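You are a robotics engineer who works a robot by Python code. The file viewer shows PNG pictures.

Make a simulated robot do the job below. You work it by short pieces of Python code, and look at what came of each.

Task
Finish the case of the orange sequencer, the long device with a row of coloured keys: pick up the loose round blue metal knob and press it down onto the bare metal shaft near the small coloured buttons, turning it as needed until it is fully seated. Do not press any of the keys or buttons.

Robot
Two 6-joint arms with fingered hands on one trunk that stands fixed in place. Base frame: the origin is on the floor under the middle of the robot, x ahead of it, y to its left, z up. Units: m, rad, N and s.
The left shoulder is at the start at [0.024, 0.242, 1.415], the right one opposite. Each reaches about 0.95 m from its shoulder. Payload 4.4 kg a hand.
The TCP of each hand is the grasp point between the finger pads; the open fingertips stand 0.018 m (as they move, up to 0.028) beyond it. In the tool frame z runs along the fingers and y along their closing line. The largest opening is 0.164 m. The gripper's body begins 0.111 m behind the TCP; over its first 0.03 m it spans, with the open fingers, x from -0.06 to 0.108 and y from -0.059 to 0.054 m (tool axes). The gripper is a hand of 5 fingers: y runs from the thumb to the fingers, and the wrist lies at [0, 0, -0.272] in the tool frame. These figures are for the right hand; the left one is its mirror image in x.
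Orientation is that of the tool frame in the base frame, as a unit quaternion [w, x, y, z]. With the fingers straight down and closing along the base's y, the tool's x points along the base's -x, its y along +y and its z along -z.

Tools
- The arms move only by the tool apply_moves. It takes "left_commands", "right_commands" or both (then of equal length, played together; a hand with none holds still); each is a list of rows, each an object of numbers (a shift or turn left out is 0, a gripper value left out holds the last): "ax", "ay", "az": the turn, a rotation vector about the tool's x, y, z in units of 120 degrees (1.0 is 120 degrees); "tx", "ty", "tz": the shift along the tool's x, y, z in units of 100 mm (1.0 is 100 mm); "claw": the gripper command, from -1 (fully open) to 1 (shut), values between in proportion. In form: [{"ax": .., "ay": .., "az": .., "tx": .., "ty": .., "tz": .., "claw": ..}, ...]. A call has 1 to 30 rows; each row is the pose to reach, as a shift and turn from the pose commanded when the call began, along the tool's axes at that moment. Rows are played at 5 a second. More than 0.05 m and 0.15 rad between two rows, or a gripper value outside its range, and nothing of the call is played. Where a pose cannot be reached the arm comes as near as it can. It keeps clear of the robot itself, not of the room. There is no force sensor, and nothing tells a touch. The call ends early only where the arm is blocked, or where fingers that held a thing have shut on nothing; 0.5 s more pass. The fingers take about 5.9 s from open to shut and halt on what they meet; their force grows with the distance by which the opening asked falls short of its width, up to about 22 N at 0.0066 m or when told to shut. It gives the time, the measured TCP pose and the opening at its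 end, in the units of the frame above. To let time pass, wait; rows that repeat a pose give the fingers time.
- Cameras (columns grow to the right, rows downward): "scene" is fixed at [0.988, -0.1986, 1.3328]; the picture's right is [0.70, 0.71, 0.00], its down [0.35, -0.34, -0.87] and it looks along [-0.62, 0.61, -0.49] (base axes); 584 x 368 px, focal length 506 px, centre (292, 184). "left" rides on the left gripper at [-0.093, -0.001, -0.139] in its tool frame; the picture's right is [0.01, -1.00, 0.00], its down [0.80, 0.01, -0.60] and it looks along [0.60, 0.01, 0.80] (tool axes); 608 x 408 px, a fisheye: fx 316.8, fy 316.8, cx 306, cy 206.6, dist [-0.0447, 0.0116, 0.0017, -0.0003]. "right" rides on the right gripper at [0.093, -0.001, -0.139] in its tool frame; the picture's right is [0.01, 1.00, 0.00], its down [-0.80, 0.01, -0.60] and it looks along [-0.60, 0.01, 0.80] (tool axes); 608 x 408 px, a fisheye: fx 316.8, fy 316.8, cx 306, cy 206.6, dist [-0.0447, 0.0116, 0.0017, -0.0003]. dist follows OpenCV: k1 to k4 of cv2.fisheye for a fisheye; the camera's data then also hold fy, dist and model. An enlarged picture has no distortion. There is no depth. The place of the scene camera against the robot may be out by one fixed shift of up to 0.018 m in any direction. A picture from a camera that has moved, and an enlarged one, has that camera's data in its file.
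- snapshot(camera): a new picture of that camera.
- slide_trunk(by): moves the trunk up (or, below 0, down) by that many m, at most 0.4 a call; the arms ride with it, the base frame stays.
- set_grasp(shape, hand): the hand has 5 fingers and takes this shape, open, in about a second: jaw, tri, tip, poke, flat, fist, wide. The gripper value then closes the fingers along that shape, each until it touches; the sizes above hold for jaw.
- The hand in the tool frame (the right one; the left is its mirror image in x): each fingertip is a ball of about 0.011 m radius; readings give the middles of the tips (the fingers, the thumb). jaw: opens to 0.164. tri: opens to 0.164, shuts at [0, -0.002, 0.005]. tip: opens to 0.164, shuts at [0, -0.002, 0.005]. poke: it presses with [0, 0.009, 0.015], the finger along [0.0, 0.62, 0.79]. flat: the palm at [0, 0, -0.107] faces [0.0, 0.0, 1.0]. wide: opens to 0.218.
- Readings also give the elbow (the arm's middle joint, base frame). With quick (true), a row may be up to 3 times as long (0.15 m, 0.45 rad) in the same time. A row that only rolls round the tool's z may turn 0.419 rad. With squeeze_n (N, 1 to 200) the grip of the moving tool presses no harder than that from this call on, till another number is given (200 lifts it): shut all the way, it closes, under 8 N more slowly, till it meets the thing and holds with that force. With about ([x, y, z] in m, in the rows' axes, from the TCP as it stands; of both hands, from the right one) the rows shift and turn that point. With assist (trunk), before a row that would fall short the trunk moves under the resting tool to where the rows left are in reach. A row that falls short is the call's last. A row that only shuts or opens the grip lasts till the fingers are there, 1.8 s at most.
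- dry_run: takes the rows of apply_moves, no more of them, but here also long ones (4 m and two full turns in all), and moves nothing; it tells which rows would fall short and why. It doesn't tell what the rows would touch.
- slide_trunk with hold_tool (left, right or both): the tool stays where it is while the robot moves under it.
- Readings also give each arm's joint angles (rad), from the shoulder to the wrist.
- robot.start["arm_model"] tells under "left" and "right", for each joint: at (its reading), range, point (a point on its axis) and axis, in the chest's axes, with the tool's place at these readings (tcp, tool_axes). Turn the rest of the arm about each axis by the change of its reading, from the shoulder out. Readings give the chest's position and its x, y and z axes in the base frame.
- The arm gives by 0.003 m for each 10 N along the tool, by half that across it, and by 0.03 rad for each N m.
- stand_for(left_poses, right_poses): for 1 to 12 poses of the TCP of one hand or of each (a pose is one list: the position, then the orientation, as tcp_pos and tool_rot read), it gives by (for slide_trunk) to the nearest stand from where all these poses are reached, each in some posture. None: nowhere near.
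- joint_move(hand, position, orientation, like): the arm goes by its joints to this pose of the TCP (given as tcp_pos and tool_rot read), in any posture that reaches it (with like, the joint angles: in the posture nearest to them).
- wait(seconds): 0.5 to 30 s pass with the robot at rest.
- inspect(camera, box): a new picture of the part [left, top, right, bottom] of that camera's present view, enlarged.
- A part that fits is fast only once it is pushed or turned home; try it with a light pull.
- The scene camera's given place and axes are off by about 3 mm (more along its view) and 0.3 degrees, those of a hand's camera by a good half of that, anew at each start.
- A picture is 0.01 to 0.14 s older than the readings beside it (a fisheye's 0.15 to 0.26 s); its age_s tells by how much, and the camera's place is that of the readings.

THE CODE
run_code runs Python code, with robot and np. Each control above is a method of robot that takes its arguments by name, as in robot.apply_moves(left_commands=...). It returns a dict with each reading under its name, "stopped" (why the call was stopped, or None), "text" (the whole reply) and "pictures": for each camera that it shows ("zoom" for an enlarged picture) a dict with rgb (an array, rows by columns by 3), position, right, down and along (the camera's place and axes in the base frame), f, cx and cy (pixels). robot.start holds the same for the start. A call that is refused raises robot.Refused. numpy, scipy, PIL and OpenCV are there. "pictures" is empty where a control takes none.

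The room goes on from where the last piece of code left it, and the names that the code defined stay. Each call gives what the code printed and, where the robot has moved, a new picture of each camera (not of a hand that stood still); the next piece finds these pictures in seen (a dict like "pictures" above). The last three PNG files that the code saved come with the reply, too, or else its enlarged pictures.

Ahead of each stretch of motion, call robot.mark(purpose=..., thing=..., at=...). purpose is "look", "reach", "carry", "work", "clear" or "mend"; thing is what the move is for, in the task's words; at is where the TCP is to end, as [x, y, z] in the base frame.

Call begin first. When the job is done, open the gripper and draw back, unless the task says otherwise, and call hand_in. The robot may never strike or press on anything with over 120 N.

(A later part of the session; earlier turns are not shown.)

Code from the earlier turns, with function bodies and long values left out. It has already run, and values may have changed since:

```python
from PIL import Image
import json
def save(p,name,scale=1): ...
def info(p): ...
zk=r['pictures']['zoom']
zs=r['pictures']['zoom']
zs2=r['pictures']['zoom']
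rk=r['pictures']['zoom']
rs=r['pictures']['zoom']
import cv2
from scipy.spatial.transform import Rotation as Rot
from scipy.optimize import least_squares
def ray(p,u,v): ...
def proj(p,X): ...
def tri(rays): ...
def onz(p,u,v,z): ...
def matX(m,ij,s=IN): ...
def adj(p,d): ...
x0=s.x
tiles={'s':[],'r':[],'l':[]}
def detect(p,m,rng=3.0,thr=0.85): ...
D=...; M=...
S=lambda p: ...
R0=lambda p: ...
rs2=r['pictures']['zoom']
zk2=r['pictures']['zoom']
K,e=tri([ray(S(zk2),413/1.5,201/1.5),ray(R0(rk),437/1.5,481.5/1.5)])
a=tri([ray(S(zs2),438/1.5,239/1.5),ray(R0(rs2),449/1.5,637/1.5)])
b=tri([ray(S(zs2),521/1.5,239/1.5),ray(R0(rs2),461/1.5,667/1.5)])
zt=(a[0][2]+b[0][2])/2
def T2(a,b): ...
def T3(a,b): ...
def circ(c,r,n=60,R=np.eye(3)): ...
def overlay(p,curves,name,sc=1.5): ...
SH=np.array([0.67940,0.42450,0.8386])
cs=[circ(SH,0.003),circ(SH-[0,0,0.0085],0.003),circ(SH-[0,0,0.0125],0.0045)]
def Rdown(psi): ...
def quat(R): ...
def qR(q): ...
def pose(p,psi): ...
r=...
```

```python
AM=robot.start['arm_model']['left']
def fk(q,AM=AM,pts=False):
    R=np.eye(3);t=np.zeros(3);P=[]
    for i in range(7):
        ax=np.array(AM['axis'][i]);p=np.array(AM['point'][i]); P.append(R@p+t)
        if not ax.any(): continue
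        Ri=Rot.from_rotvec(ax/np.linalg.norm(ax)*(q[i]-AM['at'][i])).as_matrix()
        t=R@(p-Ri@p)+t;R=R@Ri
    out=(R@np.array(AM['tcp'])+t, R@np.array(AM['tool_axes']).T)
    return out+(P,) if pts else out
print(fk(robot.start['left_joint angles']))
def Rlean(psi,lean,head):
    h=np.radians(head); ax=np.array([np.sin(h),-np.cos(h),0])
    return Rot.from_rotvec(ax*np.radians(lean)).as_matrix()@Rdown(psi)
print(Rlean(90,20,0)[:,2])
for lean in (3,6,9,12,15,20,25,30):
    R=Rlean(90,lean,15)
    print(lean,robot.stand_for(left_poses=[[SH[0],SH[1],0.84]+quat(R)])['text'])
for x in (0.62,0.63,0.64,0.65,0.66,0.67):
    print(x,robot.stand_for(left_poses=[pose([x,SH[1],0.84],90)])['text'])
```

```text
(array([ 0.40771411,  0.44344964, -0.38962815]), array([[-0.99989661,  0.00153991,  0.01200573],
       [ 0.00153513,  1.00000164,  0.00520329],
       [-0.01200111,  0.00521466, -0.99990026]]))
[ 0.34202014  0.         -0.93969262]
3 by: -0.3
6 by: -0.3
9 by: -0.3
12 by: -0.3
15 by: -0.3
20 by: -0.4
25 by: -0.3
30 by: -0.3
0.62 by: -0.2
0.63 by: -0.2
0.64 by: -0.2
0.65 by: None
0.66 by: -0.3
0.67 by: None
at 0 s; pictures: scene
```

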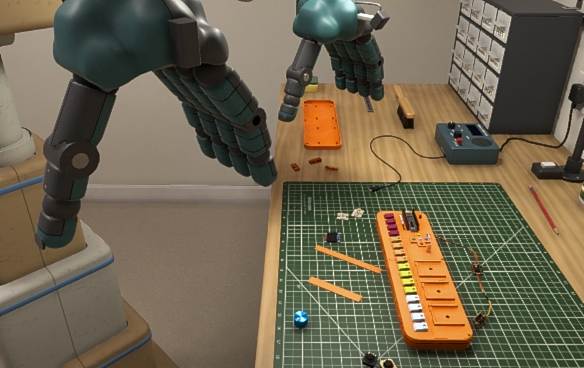

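```python
CH0=np.array(robot.start['chest position']); CA0=np.array(robot.start['chest axes']).T
lo=np.array(AM['range'])[:,0];hi=np.array(AM['range'])[:,1];idx=[0,1,3,4,5,6]
print(CH0+CA0@fk(robot.start['left_joint angles'])[0], robot.start['left_tcp_pos'])
def ik(p,R,dz,q0=None,ext=0.0):
    pc=CA0.T@(np.array(p)-CH0-[0,0,dz]);Rc=CA0.T@R
    q0=np.array(q0 if q0 is not None else [0.9,0.6,0,0.9,0.6,-1.8,1.0])
    def f(x):
        q=np.zeros(7);q[idx]=x;a,b=fk(q);a=a+b[:,2]*ext
        return np.r_[a-pc,0.3*Rot.from_matrix(b@Rc.T).as_rotvec()]
    s=least_squares(f,np.clip(q0[idx],lo[idx]+1e-4,hi[idx]-1e-4),bounds=(lo[idx],hi[idx]))
    q=np.zeros(7);q[idx]=s.x;return q,np.linalg.norm(s.fun)
for dz in (-0.2,-0.25,-0.3,-0.35):
    for lean in (0,3,6,10,15,20):
        q,e=ik([SH[0],SH[1],0.845],Rlean(69,lean,15),dz,ext=0.009); q2,e2=ik([K[0],K[1],0.82],Rlean(30,lean,15-39),dz,ext=0.009)
        print(dz,lean,np.round(q,2),round(e,4),np.round(q2,2),round(e2,4))
```

```text
[0.4131919  0.44774698 1.02071758] [0.4196, 0.4499, 1.0147]
-0.2 0 [ 1.1   0.53  0.    0.49  0.4  -1.66  1.02] 0.0 [ 0.87  0.12  0.    1.11  0.19 -1.94  0.74] 0.0
-0.2 3 [ 1.    0.53  0.    0.69  0.42 -1.7   1.07] 0.0 [ 0.83  0.12  0.    1.19  0.2  -1.92  0.74] 0.0
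-0.2 6 [ 0.93  0.54  0.    0.83  0.43 -1.71  1.11] 0.0 [ 0.78  0.12  0.    1.26  0.21 -1.91  0.74] 0.0
-0.2 10 [ 0.85  0.54  0.    0.98  0.44 -1.7   1.15] 0.0 [ 0.73  0.12  0.    1.36  0.23 -1.88  0.74] 0.0
-0.2 15 [ 0.76  0.54  0.    1.13  0.44 -1.67  1.19] 0.0 [ 0.66  0.13  0.    1.46  0.25 -1.83  0.74] 0.0
-0.2 20 [ 0.69  0.55  0.    1.26  0.43 -1.62  1.22] 0.0 [ 0.59  0.14  0.    1.55  0.27 -1.77  0.74] 0.0
-0.25 0 [ 1.12  0.55  0.    0.59  0.41 -1.77  1.04] 0.0 [ 0.94  0.14  0.    1.12  0.23 -2.01  0.75] 0.0093
-0.25 3 [ 1.04  0.56  0.    0.76  0.43 -1.8   1.09] 0.0 [ 0.89  0.15  0.    1.22  0.24 -2.01  0.76] 0.0062
-0.25 6 [ 0.97  0.57  0.    0.89  0.45 -1.8   1.12] 0.0 [ 0.84  0.15  0.    1.31  0.25 -2.01  0.77] 0.0015
-0.25 10 [ 0.9   0.57  0.    1.03  0.46 -1.79  1.16] 0.0 [ 0.79  0.15  0.    1.41  0.27 -1.98  0.78] 0.0
-0.25 15 [ 0.81  0.58  0.    1.18  0.47 -1.76  1.21] 0.0 [ 0.72  0.16  0.    1.51  0.29 -1.94  0.78] 0.0
-0.25 20 [ 0.74  0.59  0.    1.3   0.46 -1.72  1.24] 0.0 [ 0.66  0.17  0.    1.6   0.31 -1.88  0.79] 0.0
-0.3 0 [ 1.17  0.58  0.    0.62  0.42 -1.86  1.05] 0.0 [ 1.07  0.18  0.    0.98  0.28 -2.01  0.76] 0.0333
-0.3 3 [ 1.1   0.59  0.    0.78  0.44 -1.89  1.09] 0.0 [ 0.99  0.18  0.    1.13  0.3  -2.01  0.77] 0.032
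-0.3 6 [ 1.03  0.6   0.    0.91  0.46 -1.89  1.13] 0.0 [ 0.93  0.19  0.    1.25  0.32 -2.01  0.79] 0.0281
-0.3 10 [ 0.96  0.61  0.    1.05  0.48 -1.88  1.17] 0.0 [ 0.86  0.19  0.    1.39  0.34 -2.01  0.8 ] 0.0201
-0.3 15 [ 0.88  0.62  0.    1.2   0.5  -1.85  1.22] 0.0 [ 0.79  0.2   0.    1.53  0.35 -2.01  0.82] 0.0071
-0.3 20 [ 0.8   0.62  0.    1.33  0.5  -1.81  1.26] 0.0 [ 0.74  0.2   0.    1.63  0.37 -1.98  0.84] 0.0
-0.35 0 [ 1.25  0.6   0.    0.6   0.41 -1.93  1.05] 0.0 [ 1.25  0.21  0.    0.76  0.31 -2.01  0.74] 0.0507
-0.35 3 [ 1.17  0.61  0.    0.77  0.44 -1.96  1.09] 0.0 [ 1.15  0.21  0.    0.94  0.34 -2.01  0.76] 0.053
-0.35 6 [ 1.11  0.62  0.    0.9   0.47 -1.96  1.13] 0.0 [ 1.04  0.23  0.    1.14  0.38 -2.01  0.79] 0.0514
-0.35 10 [ 1.04  0.63  0.    1.04  0.5  -1.96  1.17] 0.0 [ 0.94  0.24  0.    1.34  0.42 -2.01  0.83] 0.0443
-0.35 15 [ 0.96  0.65  0.    1.2   0.52 -1.93  1.22] 0.0 [ 0.86  0.26  0.    1.51  0.45 -2.01  0.86] 0.031
-0.35 20 [ 0.88  0.66  0.    1.33  0.53 -1.89  1.26] 0.0 [ 0.81  0.26  0.    1.63  0.46 -2.01  0.88] 0.0155
at 0 s; pictures: none, as the robot has not moved
```

```python
def rows_from(p0,R0_,poses,claws=None):
    rows=[]
    for k,(p,R) in enumerate(poses):
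        t=R0_.T@(np.array(p)-p0)/0.1; a=Rot.from_matrix(R0_.T@R).as_rotvec()/np.radians(120)
        d=dict(tx=float(t[0]),ty=float(t[1]),tz=float(t[2]),ax=float(a[0]),ay=float(a[1]),az=float(a[2]))
        if claws is not None and claws[k] is not None: d['claw']=float(claws[k])
        rows.append(d)
    return rows
p0=np.array(robot.start['left_tcp_pos']);Rs=qR(robot.start['left_tool_rot'])
for p,R in [([SH[0],SH[1],0.845],Rdown(69)),([SH[0],SH[1],0.845],Rlean(69,5,-21)),([SH[0],SH[1],0.845],Rlean(69,10,-21)),([K[0],K[1],0.82],Rdown(30)),([K[0],K[1],0.82],Rlean(30,10,-60))]:
    print(robot.dry_run(left_commands=rows_from(p0,Rs,[(p,R)]))['text']);print()
for lean in (0,3,5,8,10,12,15):
  for hd in (15,-21):
    print(lean,hd,robot.stand_for(left_poses=[[SH[0],SH[1],0.845]+quat(Rlean(69,lean,hd)),[K[0],K[1],0.82]+quat(Rlean(30,lean,hd-39))])['text'])
```

```text
left hand would fall short: row 1 (row 1: the arm is stretched; short by 0.053 m and 0.07 rad; the last pose is in reach with the trunk moved by -0.15 m; with assist the robot looks for a place from which the rows are in reach)
left fingertips at the last pose, as now bent (base frame): [[0.752, 0.496, 0.841], [0.725, 0.506, 0.841], [0.699, 0.516, 0.841], [0.672, 0.526, 0.841], [0.644, 0.334, 0.844]]

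left hand would fall short: row 1 (row 1: the arm is stretched; short by 0.038 m and 0.052 rad; the last pose is in reach with the trunk moved by -0.1 m; with assist the robot looks for a place from which the rows are in reach)
left fingertips at the last pose, as now bent (base frame): [[0.752, 0.495, 0.845], [0.725, 0.506, 0.843], [0.699, 0.516, 0.84], [0.672, 0.526, 0.838], [0.644, 0.334, 0.844]]

left hand would fall short: row 1 (row 1: the arm is stretched; short by 0.022 m and 0.035 rad; the last pose is in reach with the trunk moved by -0.05 m; with assist the robot looks for a place from which the rows are in reach)
left fingertips at the last pose, as now bent (base frame): [[0.752, 0.495, 0.849], [0.726, 0.506, 0.844], [0.7, 0.516, 0.839], [0.673, 0.526, 0.834], [0.644, 0.334, 0.844]]

every row is in reach
left fingertips at the last pose, as now bent (base frame): [[0.732, 0.186, 0.816], [0.718, 0.212, 0.816], [0.704, 0.236, 0.816], [0.689, 0.261, 0.816], [0.546, 0.129, 0.819]]

every row is in reach
left fingertips at the last pose, as now bent (base frame): [[0.732, 0.186, 0.823], [0.718, 0.211, 0.818], [0.704, 0.235, 0.813], [0.69, 0.26, 0.808], [0.546, 0.128, 0.819]]

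0 15 by: None
0 -21 by: None
3 15 by: None
3 -21 by: None
5 15 by: None
5 -21 by: None
8 15 by: -0.2
8 -21 by: None
10 15 by: -0.2
10 -21 by: -0.2
12 15 by: -0.2
12 -21 by: -0.2
15 15 by: -0.2
15 -21 by: -0.2
at 0 s; pictures: scene
```

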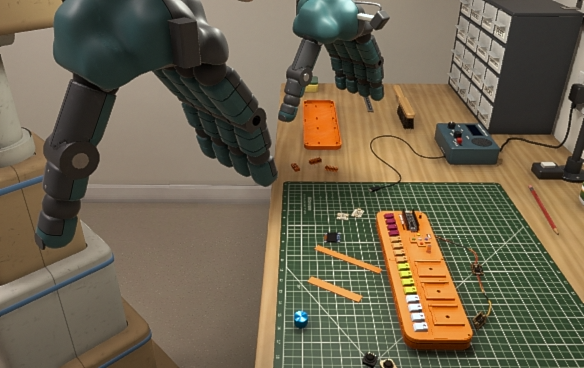

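```python
robot.mark(purpose='reach',thing='blue metal knob',at=[float(K[0]),float(K[1]),0.825])
r=robot.set_grasp(shape='tri',hand='left'); print(r['text']); last=r
from scipy.spatial.transform import Slerp
def ease(n): 
    t=np.arange(1,n+1)/n; return 0.5*(t+(3*t**2-2*t**3))
def line(pa,Ra,pb,Rb,n,ss=None):
    sl=Slerp([0,1],Rot.from_matrix([Ra,Rb])); ss=ease(n) if ss is None else ss
    return [(np.array(pa)+(np.array(pb)-np.array(pa))*s,sl(min(1,s)).as_matrix()) for s in ss]
pl=np.array(r['left_tcp_pos']);Rl=qR(r['left_tool_rot']);pr=np.array(r['right_tcp_pos']);Rr=qR(r['right_tool_rot'])
for tgt,R in [([K[0],K[1],1.075],Rdown(30)),([K[0],K[1]+0.03,1.075],Rdown(35)),([K[0]+0.005,K[1]+0.04,1.075],Rdown(35)),([K[0],K[1]+0.01,1.075],Rlean(30,10,0))]:
    print(np.round(ik(tgt,R,0,ext=0.009)[0],2))
    L=rows_from(pl,Rl,line(pl,Rl,tgt,R,14)); Rt=rows_from(pr,Rr,line(pr,Rr,[0.60,-0.20,1.05],Rr,8)); Rt+= [Rt[-1]]*6
    print(robot.dry_run(left_commands=L,right_commands=Rt)['text'])
```

```text
time: 0.9
left_tcp_pos: [0.4195, 0.4494, 1.0146]
left_tool_rot: [-0.001, 0.0, 1.0, -0.001]
left_finger_gap: 0.1641
left_shape: tri
left_fingertips: [[-0.0433, 0.0923, 0.0057], [-0.0142, 0.0934, 0.0062], [0.0144, 0.0934, 0.0057], [0.043, 0.0934, 0.006], [0.0, -0.0973, 0.0037]]
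left_joint angles: [0.175, 0.878, 0.0, 1.861, 0.941, -1.911, 1.857]
left_elbow: [0.1052, 0.5087, 1.2002]
right_tcp_pos: [0.6172, -0.0032, 1.097]
right_tool_rot: [-0.001, 0.001, 1.0, -0.001]
right_finger_gap: 0.1639
right_shape: jaw
right_fingertips: [[0.0423, 0.0927, 0.0068], [0.0139, 0.0924, 0.0073], [-0.014, 0.093, 0.0074], [-0.0431, 0.0922, 0.0067], [-0.0002, -0.0963, 0.0035]]
right_joint angles: [1.054, -0.154, 0.0, 1.056, 0.066, -2.032, -1.148]
right_elbow: [0.3318, -0.1311, 1.2576]
trunk travel left (down, up): [-0.667, 0.075]
chest position: [0.0084, 0.0056, 1.415]
chest axes: [[1.0, 0.0, -0.0075], [0.0, 1.0, -0.0035], [0.0075, 0.0035, 1.0]]
[ 0.95  0.15  0.    1.11  0.24 -2.01  0.75]
left hand would fall short: row 3, 4, 5, 6, 7, 8, 9, 10, 11, 12, 13, 14 (row 3: joint 5 at its end (1 is at the shoulder); short by 0.011 m and 0.035 rad; the last pose is in reach with the trunk moved by 0.05 m; with assist the robot looks for a place from which the rows are in reach)
right hand would fall short: row 1, 2, 3, 4, 5, 6, 7, 8, 9, 10, 11, 12, 13, 14 (row 1: joint 5 at its end (1 is at the shoulder); short by 0.009 m and 0.0 rad; the last pose is in reach with the trunk moved by 0.05 m; with assist the robot looks for a place from which the rows are in reach)
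left fingertips at the last pose, as now bent (base frame): [[0.732, 0.187, 1.071], [0.718, 0.212, 1.071], [0.704, 0.236, 1.071], [0.689, 0.261, 1.071], [0.546, 0.129, 1.074]]
right fingertips at the last pose, as now bent (base frame): [[0.556, -0.107, 1.044], [0.585, -0.107, 1.044], [0.613, -0.107, 1.044], [0.642, -0.107, 1.044], [0.599, -0.296, 1.047]]
[ 0.93  0.2   0.    1.12  0.27 -2.01  0.81]
left hand would fall short: row 4, 5, 6, 7, 8, 9, 10, 11, 12, 13, 14 (row 4: joint 5 at its end (1 is at the shoulder); short by 0.026 m and 0.07 rad; the last pose is in reach with the trunk moved by 0.05 m; with assist the robot looks for a place from which the rows are in reach)
right hand would fall short: row 1, 2, 3, 4, 5, 6, 7, 8, 9, 10, 11, 12, 13, 14 (row 1: joint 5 at its end (1 is at the shoulder); short by 0.009 m and 0.0 rad; the last pose is in reach with the trunk moved by 0.05 m; with assist the robot looks for a place from which the rows are in reach)
left fingertips at the last pose, as now bent (base frame): [[0.731, 0.225, 1.071], [0.714, 0.249, 1.071], [0.698, 0.272, 1.071], [0.682, 0.296, 1.071], [0.551, 0.152, 1.074]]
right fingertips at the last pose, as now bent (base frame): [[0.556, -0.107, 1.044], [0.585, -0.107, 1.044], [0.613, -0.107, 1.044], [0.642, -0.107, 1.044], [0.599, -0.296, 1.047]]
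[ 0.93  0.22  0.    1.11  0.28 -2.01  0.8 ]
left hand would fall short: row 4, 5, 6, 7, 8, 9, 10, 11, 12, 13, 14 (row 4: joint 5 at its end (1 is at the shoulder); short by 0.025 m and 0.07 rad; the last pose is in reach with the trunk moved by 0.05 m; with assist the robot looks for a place from which the rows are in reach)
right hand would fall short: row 1, 2, 3, 4, 5, 6, 7, 8, 9, 10, 11, 12, 13, 14 (row 1: joint 5 at its end (1 is at the shoulder); short by 0.009 m and 0.0 rad; the last pose is in reach with the trunk moved by 0.05 m; with assist the robot looks for a place from which the rows are in reach)
left fingertips at the last pose, as now bent (base frame): [[0.736, 0.235, 1.071], [0.719, 0.259, 1.071], [0.703, 0.282, 1.071], [0.687, 0.306, 1.071], [0.556, 0.162, 1.074]]
right fingertips at the last pose, as now bent (base frame): [[0.556, -0.107, 1.044], [0.585, -0.107, 1.044], [0.613, -0.107, 1.044], [0.642, -0.107, 1.044], [0.599, -0.296, 1.047]]
[ 0.79  0.13  0.    1.43  0.17 -2.01  0.75]
left hand would fall short: row 4, 5, 6, 7, 8, 9, 10, 11, 12, 13, 14 (row 4: joint 5 at its end (1 is at the shoulder); short by 0.018 m and 0.052 rad; another posture of the arm reaches the last pose; with assist the robot looks for a place from which the rows are in reach)
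right hand would fall short: row 1, 2, 3, 4, 5, 6, 7, 8, 9, 10, 11, 12, 13, 14 (row 1: joint 5 at its end (1 is at the shoulder); short by 0.009 m and 0.0 rad; the last pose is in reach with the trunk moved by 0.05 m; with assist the robot looks for a place from which the rows are in reach)
left fingertips at the last pose, as now bent (base frame): [[0.732, 0.197, 1.089], [0.717, 0.222, 1.086], [0.704, 0.246, 1.084], [0.689, 0.271, 1.081], [0.548, 0.139, 1.059]]
right fingertips at the last pose, as now bent (base frame): [[0.556, -0.107, 1.044], [0.585, -0.107, 1.044], [0.613, -0.107, 1.044], [0.642, -0.107, 1.044], [0.599, -0.296, 1.047]]
at 1 s; pictures: scene
```

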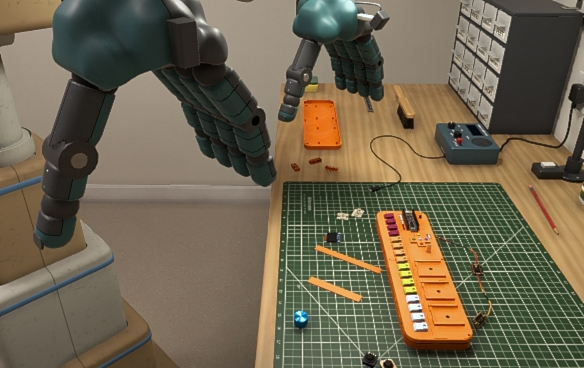

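```python
def bez(P,Ra,Rb,n):
    sl=Slerp([0,1],Rot.from_matrix([Ra,Rb])); out=[]
    for s in ease(n):
        Q=[np.array(p,float) for p in P]
        while len(Q)>1: Q=[a+(b-a)*s for a,b in zip(Q[:-1],Q[1:])]
        out.append((Q[0],sl(min(1,s)).as_matrix()))
    return out
for z in (1.025,1.035,1.045):
    L=rows_from(pl,Rl,bez([pl,[0.60,0.37,1.015],[K[0],K[1],z]],Rl,Rdown(30),16))
    Rt=rows_from(pr,Rr,bez([pr,[0.64,-0.08,1.05],[0.60,-0.22,1.05]],Rr,Rlean(90,12,0),8)); Rt+= [Rt[-1]]*8
    print(z,robot.dry_run(left_commands=L,right_commands=Rt)['text'])
```

```text
1.025 left hand would fall short: row 6, 7, 8 (row 6: joint 5 at its end (1 is at the shoulder); short by 0.009 m and 0.035 rad; another posture of the arm reaches the last pose; with assist the robot looks for a place from which the rows are in reach)
left fingertips at the last pose, as now bent (base frame): [[0.732, 0.187, 1.021], [0.718, 0.212, 1.021], [0.704, 0.236, 1.021], [0.689, 0.261, 1.021], [0.546, 0.129, 1.024]]
right fingertips at the last pose, as now bent (base frame): [[0.558, -0.127, 1.035], [0.587, -0.127, 1.041], [0.614, -0.127, 1.047], [0.642, -0.127, 1.053], [0.6, -0.316, 1.047]]
1.035 left hand would fall short: row 6, 7, 8 (row 6: joint 5 at its end (1 is at the shoulder); short by 0.018 m and 0.052 rad; another posture of the arm reaches the last pose; with assist the robot looks for a place from which the rows are in reach)
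left fingertips at the last pose, as now bent (base frame): [[0.732, 0.187, 1.031], [0.718, 0.212, 1.031], [0.704, 0.236, 1.031], [0.689, 0.261, 1.031], [0.546, 0.129, 1.034]]
right fingertips at the last pose, as now bent (base frame): [[0.558, -0.127, 1.035], [0.587, -0.127, 1.041], [0.614, -0.127, 1.047], [0.642, -0.127, 1.053], [0.6, -0.316, 1.047]]
1.045 left hand would fall short: row 6, 7, 8, 9, 10, 11 (row 6: joint 5 at its end (1 is at the shoulder); short by 0.026 m and 0.07 rad; another posture of the arm reaches the last pose; with assist the robot looks for a place from which the rows are in reach)
left fingertips at the last pose, as now bent (base frame): [[0.732, 0.187, 1.041], [0.718, 0.212, 1.041], [0.704, 0.236, 1.041], [0.689, 0.261, 1.041], [0.546, 0.129, 1.044]]
right fingertips at the last pose, as now bent (base frame): [[0.558, -0.127, 1.035], [0.587, -0.127, 1.041], [0.614, -0.127, 1.047], [0.642, -0.127, 1.053], [0.6, -0.316, 1.047]]
at 1 s; pictures: scene
```

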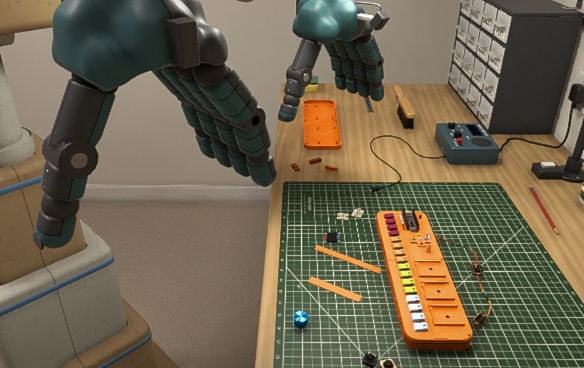

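```python
sc=S(robot.start['pictures']['scene'])
for n,uv in [('strip end',(362,299)),('strip start',(310,280)),('part1',(370,360)),('part2',(389,364)),('seq corner',(408,345))]: print(n,onz(sc,*uv,0.806))
for z in (1.05,1.06):
    L=rows_from(pl,Rl,bez([pl,[0.66,0.40,1.005],[K[0],K[1],z]],Rl,Rdown(30),18))
    Rt=rows_from(pr,Rr,bez([pr,[0.64,-0.08,1.05],[0.60,-0.22,1.05]],Rr,Rlean(90,12,0),8)); Rt+= [Rt[-1]]*10
    print(z,robot.dry_run(left_commands=L,right_commands=Rt)['text'])
z=robot.inspect(camera='scene',box=[270,260,440,368])['pictures']['zoom']
overlay(S(z),[circ([0.732,0.186,0.804],0.012),circ([0.689,0.261,0.804],0.012)],'a.png')
```

```text
strip end [0.66033666 0.27837498 0.806     ]
strip start [0.57598919 0.25378099 0.806     ]
part1 [0.7398014  0.19590317 0.806     ]
part2 [0.76096821 0.20828291 0.806     ]
seq corner [0.75986337 0.25252338 0.806     ]
1.05 every row is in reach
left fingertips at the last pose, as now bent (base frame): [[0.732, 0.187, 1.046], [0.718, 0.212, 1.046], [0.704, 0.236, 1.046], [0.689, 0.261, 1.046], [0.546, 0.129, 1.049]]
right fingertips at the last pose, as now bent (base frame): [[0.558, -0.127, 1.035], [0.587, -0.127, 1.041], [0.614, -0.127, 1.047], [0.642, -0.127, 1.053], [0.6, -0.316, 1.047]]
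1.06 every row is in reach
left fingertips at the last pose, as now bent (base frame): [[0.732, 0.187, 1.056], [0.718, 0.212, 1.056], [0.704, 0.236, 1.056], [0.689, 0.261, 1.056], [0.546, 0.129, 1.059]]
right fingertips at the last pose, as now bent (base frame): [[0.558, -0.127, 1.035], [0.587, -0.127, 1.041], [0.614, -0.127, 1.047], [0.642, -0.127, 1.053], [0.6, -0.316, 1.047]]
at 1 s; pictures: scene, a.png
```

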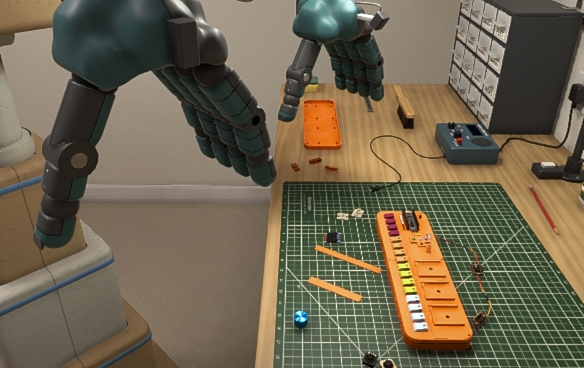

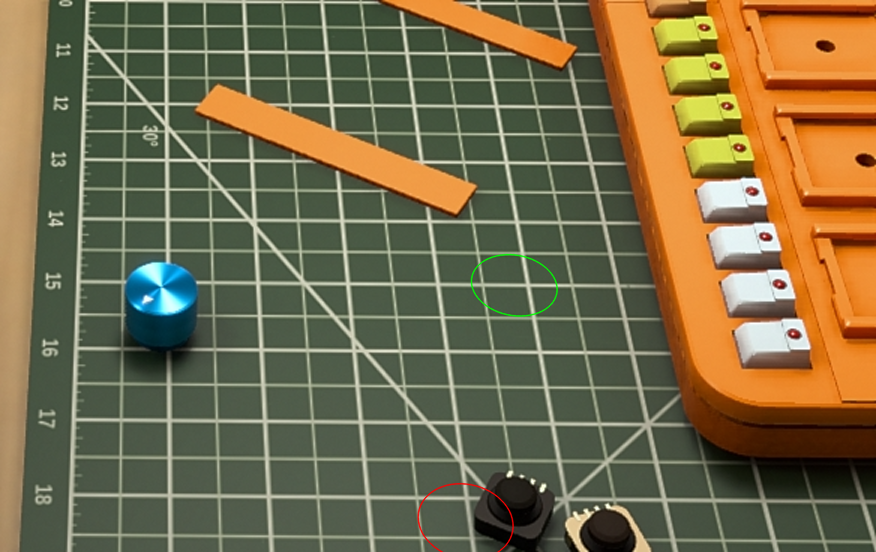

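```python
z=robot.inspect(camera='right',box=[385,125,455,195])['pictures']['zoom']
cs=[]
for psi in (0,10,17):
    for sx in (-1,1):
        c=K+Rdown(psi)@[0.043*sx,0.093,0]; cs.append(circ([c[0],c[1],0.806],0.011))
overlay(R0(z),cs,'a.png')
```

```text
at 1 s; pictures: a.png
```

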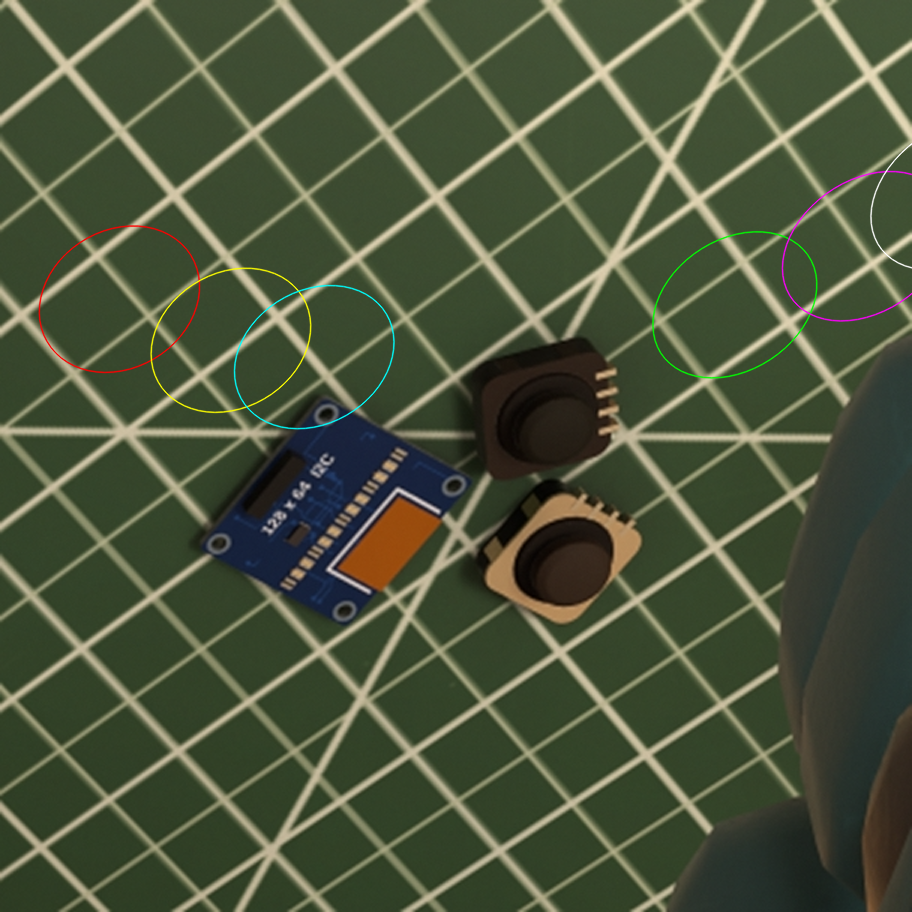

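```python
PSG=7.0
n=18
L=rows_from(pl,Rl,bez([pl,[0.66,0.40,1.005],[K[0],K[1],1.06]],Rl,Rdown(PSG),n),[-1+1.4*(k+1)/n for k in range(n)])
Rt=rows_from(pr,Rr,bez([pr,[0.64,-0.08,1.05],[0.59,-0.24,1.06]],Rr,Rlean(90,12,0),10)); Rt+= [Rt[-1]]*8
d=robot.dry_run(left_commands=L,right_commands=Rt); print(d['text'])
if d['text'].startswith('every'):
    robot.mark(purpose='reach',thing='blue metal knob',at=[float(K[0]),float(K[1]),0.825])
    last=robot.apply_moves(left_commands=L,right_commands=Rt); print(last['text'])
```

```text
right hand would fall short: row 9 (row 9: joint 5 at its end (1 is at the shoulder); short by 0.028 m and 0.017 rad; another posture of the arm reaches the last pose; with assist the robot looks for a place from which the rows are in reach)
left fingertips at the last pose, as now bent (base frame): [[0.728, 0.146, 1.056], [0.724, 0.175, 1.056], [0.721, 0.203, 1.056], [0.717, 0.231, 1.056], [0.534, 0.166, 1.059]]
right fingertips at the last pose, as now bent (base frame): [[0.548, -0.147, 1.045], [0.577, -0.147, 1.051], [0.604, -0.147, 1.057], [0.632, -0.147, 1.063], [0.59, -0.336, 1.057]]
at 1 s; pictures: scene
```

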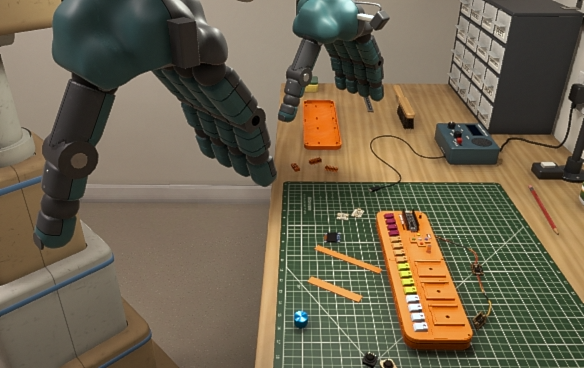

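```python
Rt=rows_from(pr,Rr,bez([pr,[0.64,-0.08,1.05],[0.61,-0.22,1.05]],Rr,Rlean(90,12,0),10)); Rt+= [Rt[-1]]*8
d=robot.dry_run(left_commands=L,right_commands=Rt); print(d['text'])
if d['text'].startswith('every'):
    robot.mark(purpose='reach',thing='blue metal knob',at=[float(K[0]),float(K[1]),0.825])
    last=robot.apply_moves(left_commands=L,right_commands=Rt); print(last['text'])
```

```text
every row is in reach
left fingertips at the last pose, as now bent (base frame): [[0.728, 0.146, 1.056], [0.724, 0.175, 1.056], [0.721, 0.203, 1.056], [0.717, 0.231, 1.056], [0.534, 0.166, 1.059]]
right fingertips at the last pose, as now bent (base frame): [[0.568, -0.127, 1.035], [0.597, -0.127, 1.041], [0.624, -0.127, 1.047], [0.652, -0.127, 1.053], [0.61, -0.316, 1.047]]
time: 5.6
left_tcp_pos: [0.6336, 0.1762, 1.0591]
left_tool_rot: [0.001, 0.662, 0.749, 0.0]
left_finger_gap: 0.0489
left_shape: tri
left_fingertips: [[-0.0427, 0.0354, 0.0056], [-0.0143, 0.0348, 0.0057], [0.0142, 0.0352, 0.0056], [0.0428, 0.034, 0.0057], [0.0001, -0.0381, 0.0031]]
left_joint angles: [0.881, 0.127, 0.0, 1.206, 0.208, -2.035, 0.354]
left_elbow: [0.3257, 0.2384, 1.2133]
right_tcp_pos: [0.6091, -0.2207, 1.0493]
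right_tool_rot: [0.105, 0.0, 0.994, 0.001]
right_finger_gap: 0.1639
right_shape: jaw
right_fingertips: [[0.0423, 0.0927, 0.0068], [0.0139, 0.0924, 0.0073], [-0.014, 0.093, 0.0074], [-0.0431, 0.0922, 0.0067], [-0.0002, -0.0963, 0.0035]]
right_joint angles: [0.639, 0.171, 0.0, 1.593, 0.194, -1.986, -1.374]
right_elbow: [0.2658, -0.2784, 1.153]
left joints allow a turn about the tool's z of: [3.316, -2.618]
right joints allow a turn about the tool's z of: [4.363, -1.571]
trunk travel left (down, up): [-0.667, 0.075]
chest position: [0.0108, -0.0, 1.4141]
chest axes: [[1.0, 0.0, -0.0088], [0.0, 1.0, 0.0003], [0.0088, -0.0003, 1.0]]
at 6 s; pictures: scene, right, left
```

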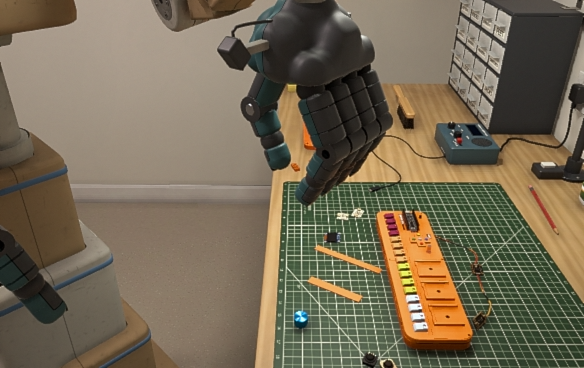

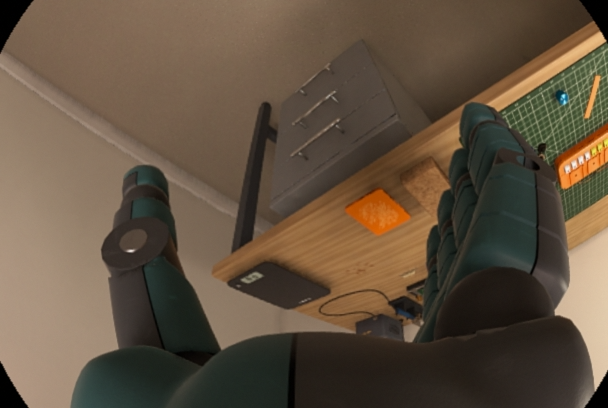

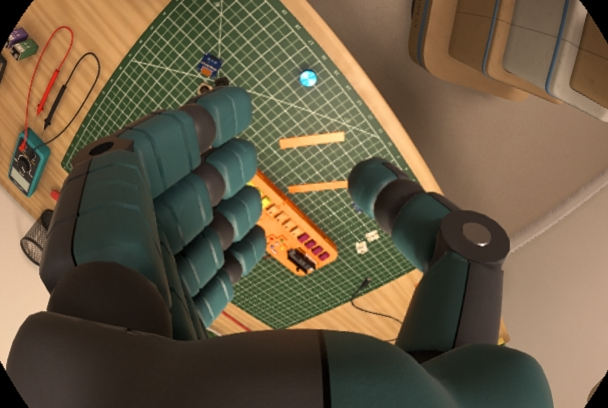

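```python
def fitcam(ts,d0=np.zeros(6),rng=4.5,verbose=True):
    d=np.array(d0,float)
    for it in range(2):
        OB=[(p,detect(adj(p,d),M,rng=rng if it==0 else 2)) for p in ts]
        def res(x):
            out=[]
            for p,ds in OB:
                q=adj(p,x)
                for ij,u in ds:
                    o,dd=ray(q,*u); out+=list(np.cross(matX(M,ij)[0]-o,dd)*1e4)
            return np.r_[out,x[:3]/0.004,x[3:]/0.008]
        s=least_squares(res,d,loss='soft_l1',x_scale=0.001); d=s.x
    if verbose: print('pts',sum(len(o[1]) for o in OB),'rms mm',np.sqrt(np.mean(s.fun[:-6]**2))*0.1,np.round(d*1000,2))
    return d
def zoom(c,b): return robot.inspect(camera=c,box=[int(v) for v in b])['pictures']['zoom']
ts=[zoom('left',[x,y,x+60,y+60]) for x,y in [(130,40),(200,0),(260,30),(320,70),(270,130),(320,190),(270,265),(350,230)]]
dL=fitcam(ts); CAL=[(last,ts[0],dL)]
last=robot.slide_trunk(by=-0.2); print(last['text'])
```

```text
pts 114 rms mm 0.04373979158739655 [-0.36  2.88 -1.98  2.24  1.34 -1.48]
time: 8.7
left_tcp_pos: [0.6311, 0.1763, 0.8444]
left_tool_rot: [-0.007, 0.663, 0.749, -0.007]
left_finger_gap: 0.0494
left_shape: tri
left_fingertips: [[-0.0427, 0.0354, 0.0056], [-0.0143, 0.0348, 0.0057], [0.0142, 0.0352, 0.0056], [0.0428, 0.034, 0.0057], [0.0001, -0.0381, 0.0031]]
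left_joint angles: [0.883, 0.131, 0.0, 1.204, 0.213, -2.032, 0.354]
left_elbow: [0.3279, 0.239, 1.0084]
right_tcp_pos: [0.6092, -0.2204, 0.8524]
right_tool_rot: [0.105, 0.0, 0.994, 0.001]
right_finger_gap: 0.1639
right_shape: jaw
right_fingertips: [[0.0423, 0.0927, 0.0068], [0.0139, 0.0924, 0.0073], [-0.014, 0.093, 0.0074], [-0.0431, 0.0922, 0.0067], [-0.0002, -0.0963, 0.0035]]
right_joint angles: [0.653, 0.182, 0.0, 1.627, 0.202, -2.004, -1.363]
right_elbow: [0.2673, -0.2773, 0.9514]
trunk travel left (down, up): [-0.467, 0.275]
chest position: [0.0168, -0.0009, 1.2159]
chest axes: [[0.9993, 0.0, -0.0361], [0.0, 1.0, 0.0003], [0.0361, -0.0003, 0.9993]]
at 9 s; pictures: scene, right, left, 103_zoom.png, 104_zoom.png, 105_zoom.png
```

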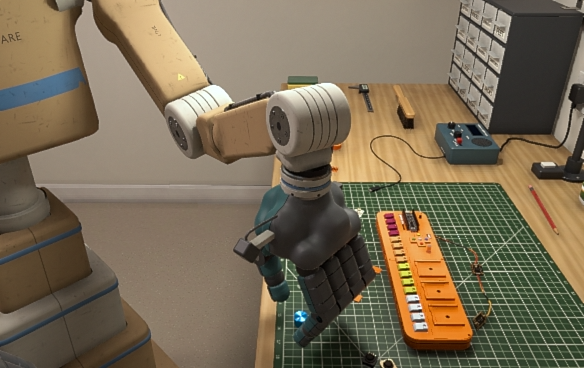

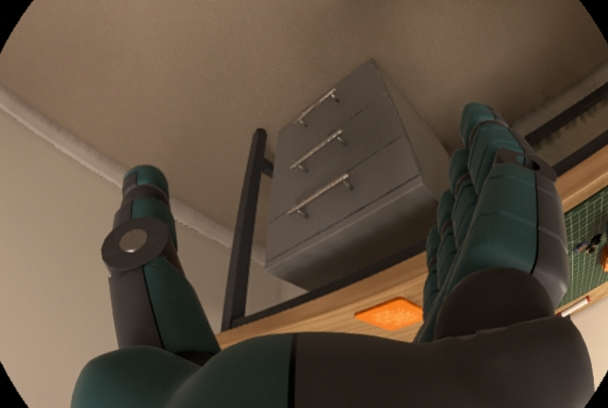

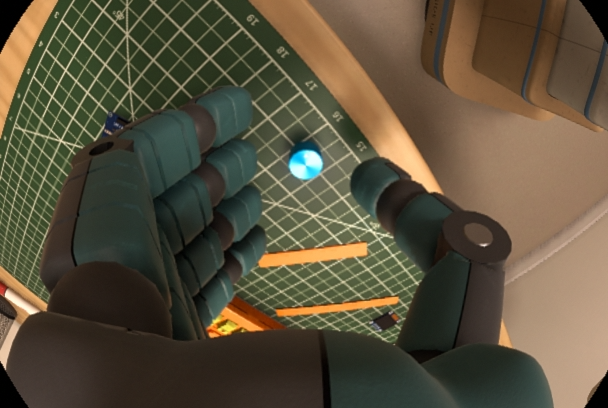

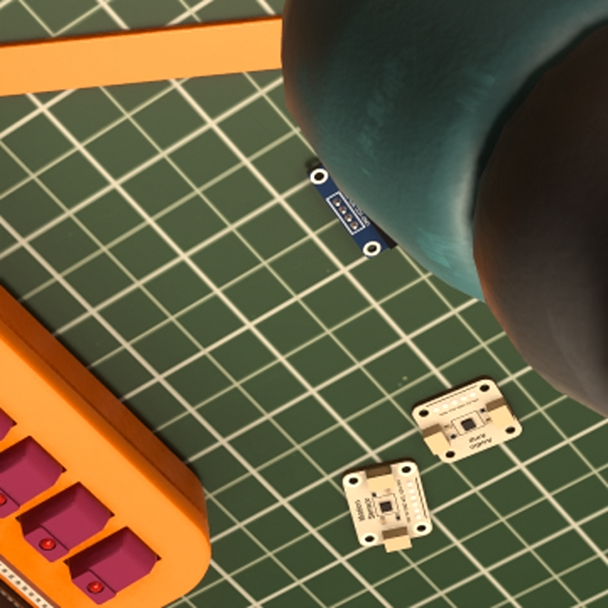

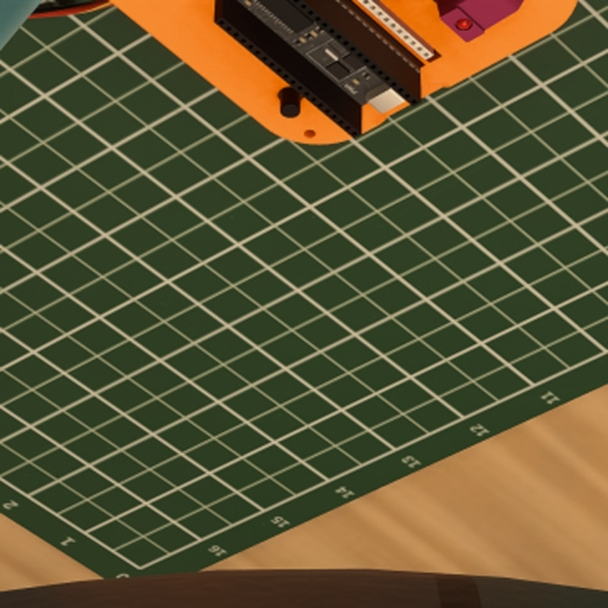

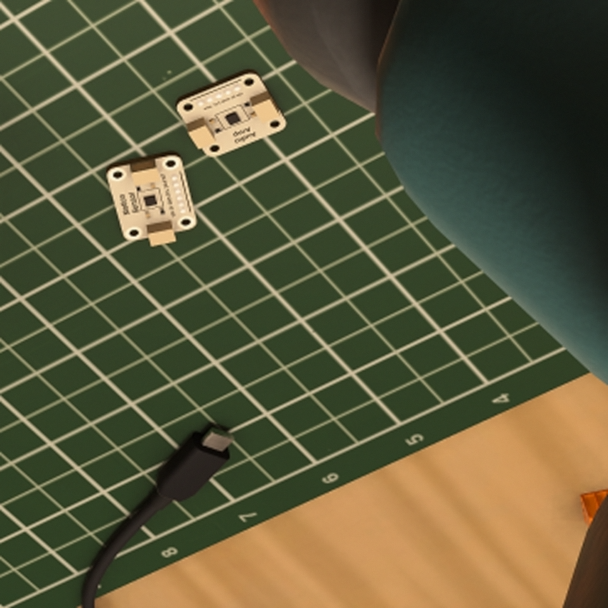

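```python
import re
ts=[zoom('left',[x,y,x+80,y+80]) for x,y in [(30,60),(100,10),(180,0),(255,50),(260,110),(265,170),(330,190),(270,250),(290,90)]]
dL=fitcam(ts); CAL.append((last,ts[0],dL))
def handframe(r,p,d):
    # TCP pose in the mat-calibrated world, through the hand camera's fit
    Rd=Rot.from_rotvec(d[3:]).as_matrix(); c=np.array(p['position'])
    return c+d[:3]+Rd@(np.array(r['left_tcp_pos'])-c), Rd@qR(r['left_tool_rot'])
pw,Rw=handframe(last,ts[0],dL); print(pw,last['left_tcp_pos'],Rw[:,2])
tips=np.array(last['left_fingertips'])@Rw.T+pw
def ball(p,c,r=0.011):
    d=c-np.array(p['position']);d/=np.linalg.norm(d);a=np.cross(d,[0,0,1]);a/=np.linalg.norm(a);b=np.cross(d,a)
    return circ(c,r,R=np.c_[a,b,d])
z=S(zoom('scene',[255,270,355,355])); overlay(z,[ball(z,t) for t in tips]+[circ(K,0.0095)],'a.png')
z=adj(zoom('left',[190,70,420,280]),dL); overlay(z,[ball(z,t) for t in tips]+[circ(K,0.0095)],'b.png')
def drytips(row):
    t=robot.dry_run(left_commands=[row])['text']
    return np.array(json.loads(re.search(r'left fingertips at the last pose.*?: (\[\[.*?\]\])',t).group(1)))
print(drytips(dict(tx=0.0)), np.round(np.array(last['left_fingertips'])@qR(last['left_tool_rot']).T+last['left_tcp_pos'],4))
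print(drytips(dict(tz=10.0))-drytips(dict(tx=0.0)))
```

```text
pts 25 rms mm 0.0309452893943794 [ 1.34  2.19 -3.16  0.89  1.91 -2.  ]
[0.63235769 0.17864368 0.84134086] [0.6311, 0.1763, 0.8444] [-2.16615847e-02 -2.75242972e-04 -9.99765322e-01]
[[0.668 0.139 0.837]
 [0.665 0.168 0.837]
 [0.662 0.195 0.837]
 [0.658 0.224 0.838]
 [0.591 0.173 0.842]] [[0.6713 0.1382 0.8381]
 [0.6673 0.1663 0.838 ]
 [0.6642 0.1947 0.8381]
 [0.6595 0.2229 0.8381]
 [0.5932 0.1718 0.8421]]
[[-0.024  0.001 -0.999]
 [-0.025  0.    -0.999]
 [-0.025  0.001 -0.999]
 [-0.025  0.001 -1.   ]
 [-0.025  0.    -0.999]]
at 9 s; pictures: scene, a.png, b.png
```

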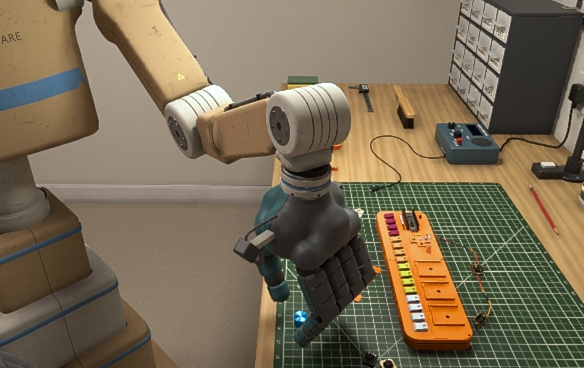

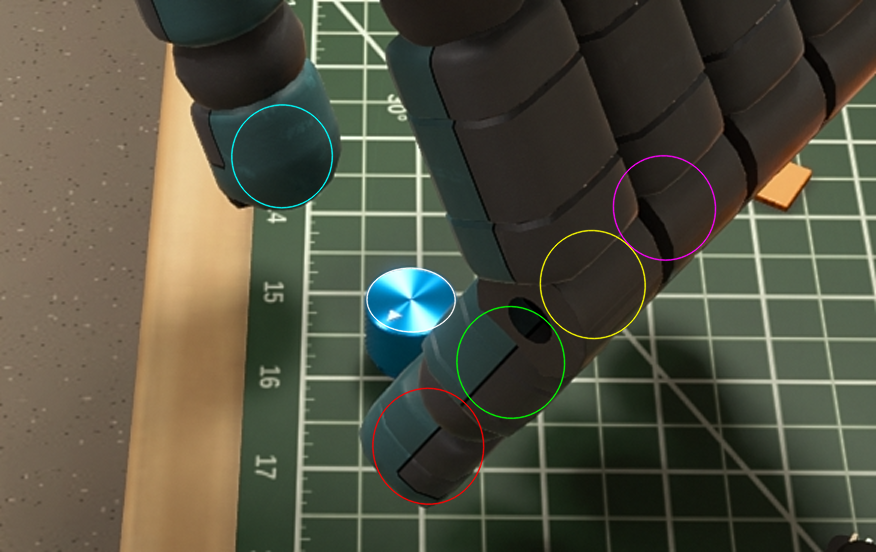

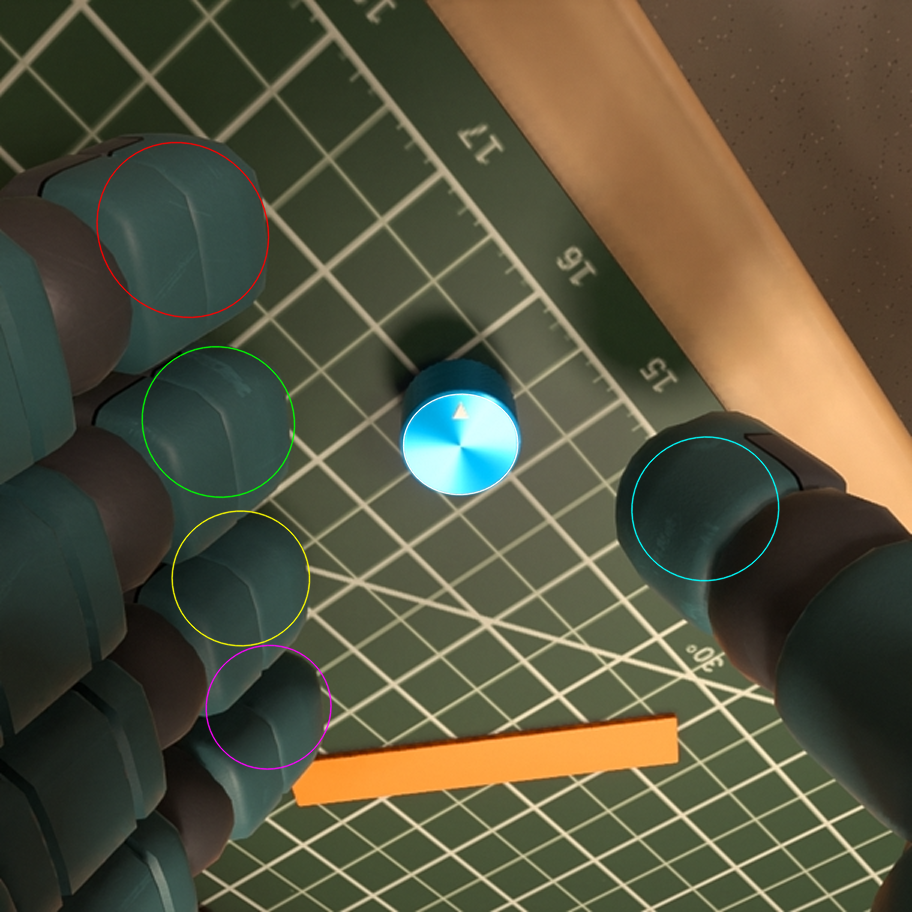

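```python
rng_=np.random.default_rng(0)
def cmdpose(N=14):
    data=[]
    for k in range(N):
        t=rng_.uniform(-1,1,3)*0.8; a=Rot.random(random_state=int(rng_.integers(1e6))).as_rotvec()
        row=dict(zip(('tx','ty','tz'),map(float,t*10)));row.update(zip(('ax','ay','az'),map(float,a/np.radians(120))))
        data.append((t,Rot.from_rotvec(a).as_matrix(),drytips(row)))
    Rm=qR(last['left_tool_rot'])
    def f(x):
        R=Rot.from_rotvec(x[3:6]).as_matrix()@Rm; F=x[6:].reshape(5,3)
        return np.concatenate([((F@A.T+t)@R.T+x[:3]-T).ravel() for t,A,T in data])
    s=least_squares(f,np.r_[last['left_tcp_pos'],0,0,0,np.ravel(last['left_fingertips'])])
    return s.x[:3],Rot.from_rotvec(s.x[3:6]).as_matrix()@Rm,s.x[6:].reshape(5,3),np.std(s.fun)
cp,cR,F,e=cmdpose(); print(cp,cR,np.round(F,4),e)
tgt=np.array([K[0]-0.0014,K[1]-0.0005,0.8245])-Rdown(PSG)@[0,0.001,0]
print(tgt,robot.dry_run(left_commands=rows_from(cp,cR,line(cp,cR,tgt,Rdown(PSG),5)))['text'])
print(robot.dry_run(left_commands=rows_from(cp,cR,[([SH[0]+d,SH[1],0.84],Rdown(46)) for d in (0,0.005,0.01,0.015,0.02,0.025)]))['text'])
```

```text
[0.62862281 0.17731283 0.8442901 ] [[-1.21084434e-01  9.92332054e-01 -2.48123830e-02]
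 [ 9.92634916e-01  1.21141544e-01  8.06058841e-04]
 [ 3.80568840e-03 -2.45320365e-02 -9.99691800e-01]] [[-0.0431  0.035   0.0059]
 [-0.0139  0.035   0.006 ]
 [ 0.014   0.0351  0.0059]
 [ 0.043   0.0351  0.006 ]
 [-0.     -0.038   0.003 ]] 0.00027849565968957545
[0.62886546 0.17678125 0.8245    ] every row is in reach
left fingertips at the last pose, as now bent (base frame): [[0.669, 0.138, 0.818], [0.665, 0.167, 0.818], [0.662, 0.195, 0.818], [0.658, 0.224, 0.818], [0.591, 0.172, 0.821]]
left hand would fall short: row 5, 6 (row 5: the arm is stretched; short by 0.004 m and 0.0 rad; the last pose is in reach with the trunk moved by -0.05 m; with assist the robot looks for a place from which the rows are in reach)
left fingertips at the last pose, as now bent (base frame): [[0.76, 0.42, 0.834], [0.739, 0.44, 0.834], [0.719, 0.459, 0.834], [0.698, 0.48, 0.834], [0.678, 0.397, 0.837]]
at 9 s; pictures: scene
```

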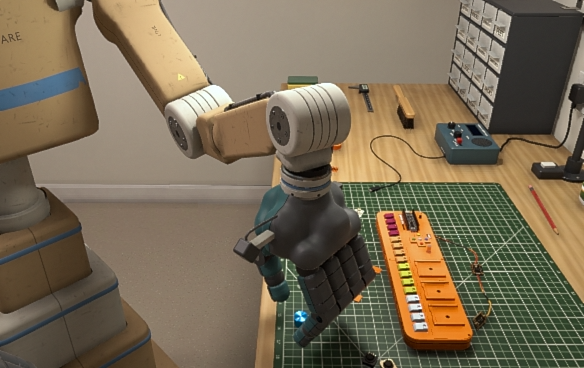

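```python
def go(poses,claws=None,**kw):
    global cp,cR,last
    last=robot.apply_moves(left_commands=rows_from(cp,cR,poses,claws),**kw)
    cp,cR=np.array(poses[-1][0],float),poses[-1][1]
    print('stopped',last['stopped'],'t',last['time'],'cmd',np.round(cp,4),'tcp',last['left_tcp_pos'],'rot err deg',np.round(np.degrees(Rot.from_matrix(qR(last['left_tool_rot'])@cR.T).as_rotvec()),2),'gap',last['left_finger_gap']); print(last['left_fingertips'],last['left_joint angles'])
    return last
robot.mark(purpose='reach',thing='blue metal knob',at=[float(v) for v in tgt])
go(line(cp,cR,tgt,Rdown(PSG),5),[0.45,0.5,0.55,0.6,0.64])
ts=[zoom('left',[x,y,x+90,y+90]) for x,y in [(10,60),(80,10),(170,0),(250,0),(250,60),(265,120),(260,200),(330,220),(260,250),(310,80)]]
dL=fitcam(ts); CAL.append((last,ts[0],dL))
pw,Rw=handframe(last,ts[0],dL); print(pw,Rw[:,2],'knob in tool',Rw.T@(K-pw))
tips=np.array(last['left_fingertips'])@Rw.T+pw
z=S(zoom('scene',[265,285,345,355])); overlay(z,[ball(z,t) for t in tips]+[circ(K,0.0095)],'a.png')
z=adj(zoom('left',[230,90,390,270]),dL); overlay(z,[ball(z,t) for t in tips]+[circ(K,0.0095)],'b.png')
```

```text
stopped None t 10.7 cmd [0.6289 0.1768 0.8245] tcp [0.6295, 0.1759, 0.8237] rot err deg [-0.02  0.32  0.06] gap 0.0285
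[[-0.043, 0.0251, 0.0063], [-0.0138, 0.0251, 0.0059], [0.0141, 0.0255, 0.0056], [0.0426, 0.0252, 0.0052], [-0.0001, -0.027, 0.0025]] [0.845, 0.115, 0.0, 1.216, 0.188, -1.99, 0.346]
pts 28 rms mm 0.03688506120858517 [ 1.66  1.64 -1.11  2.81  4.33 -0.15]
[0.63057887 0.17792444 0.82289975] [-0.00998088  0.00245989 -0.99994716] knob in tool [-0.00061099  0.00063697  0.00280085]
at 11 s; pictures: scene, left, a.png, b.png
```

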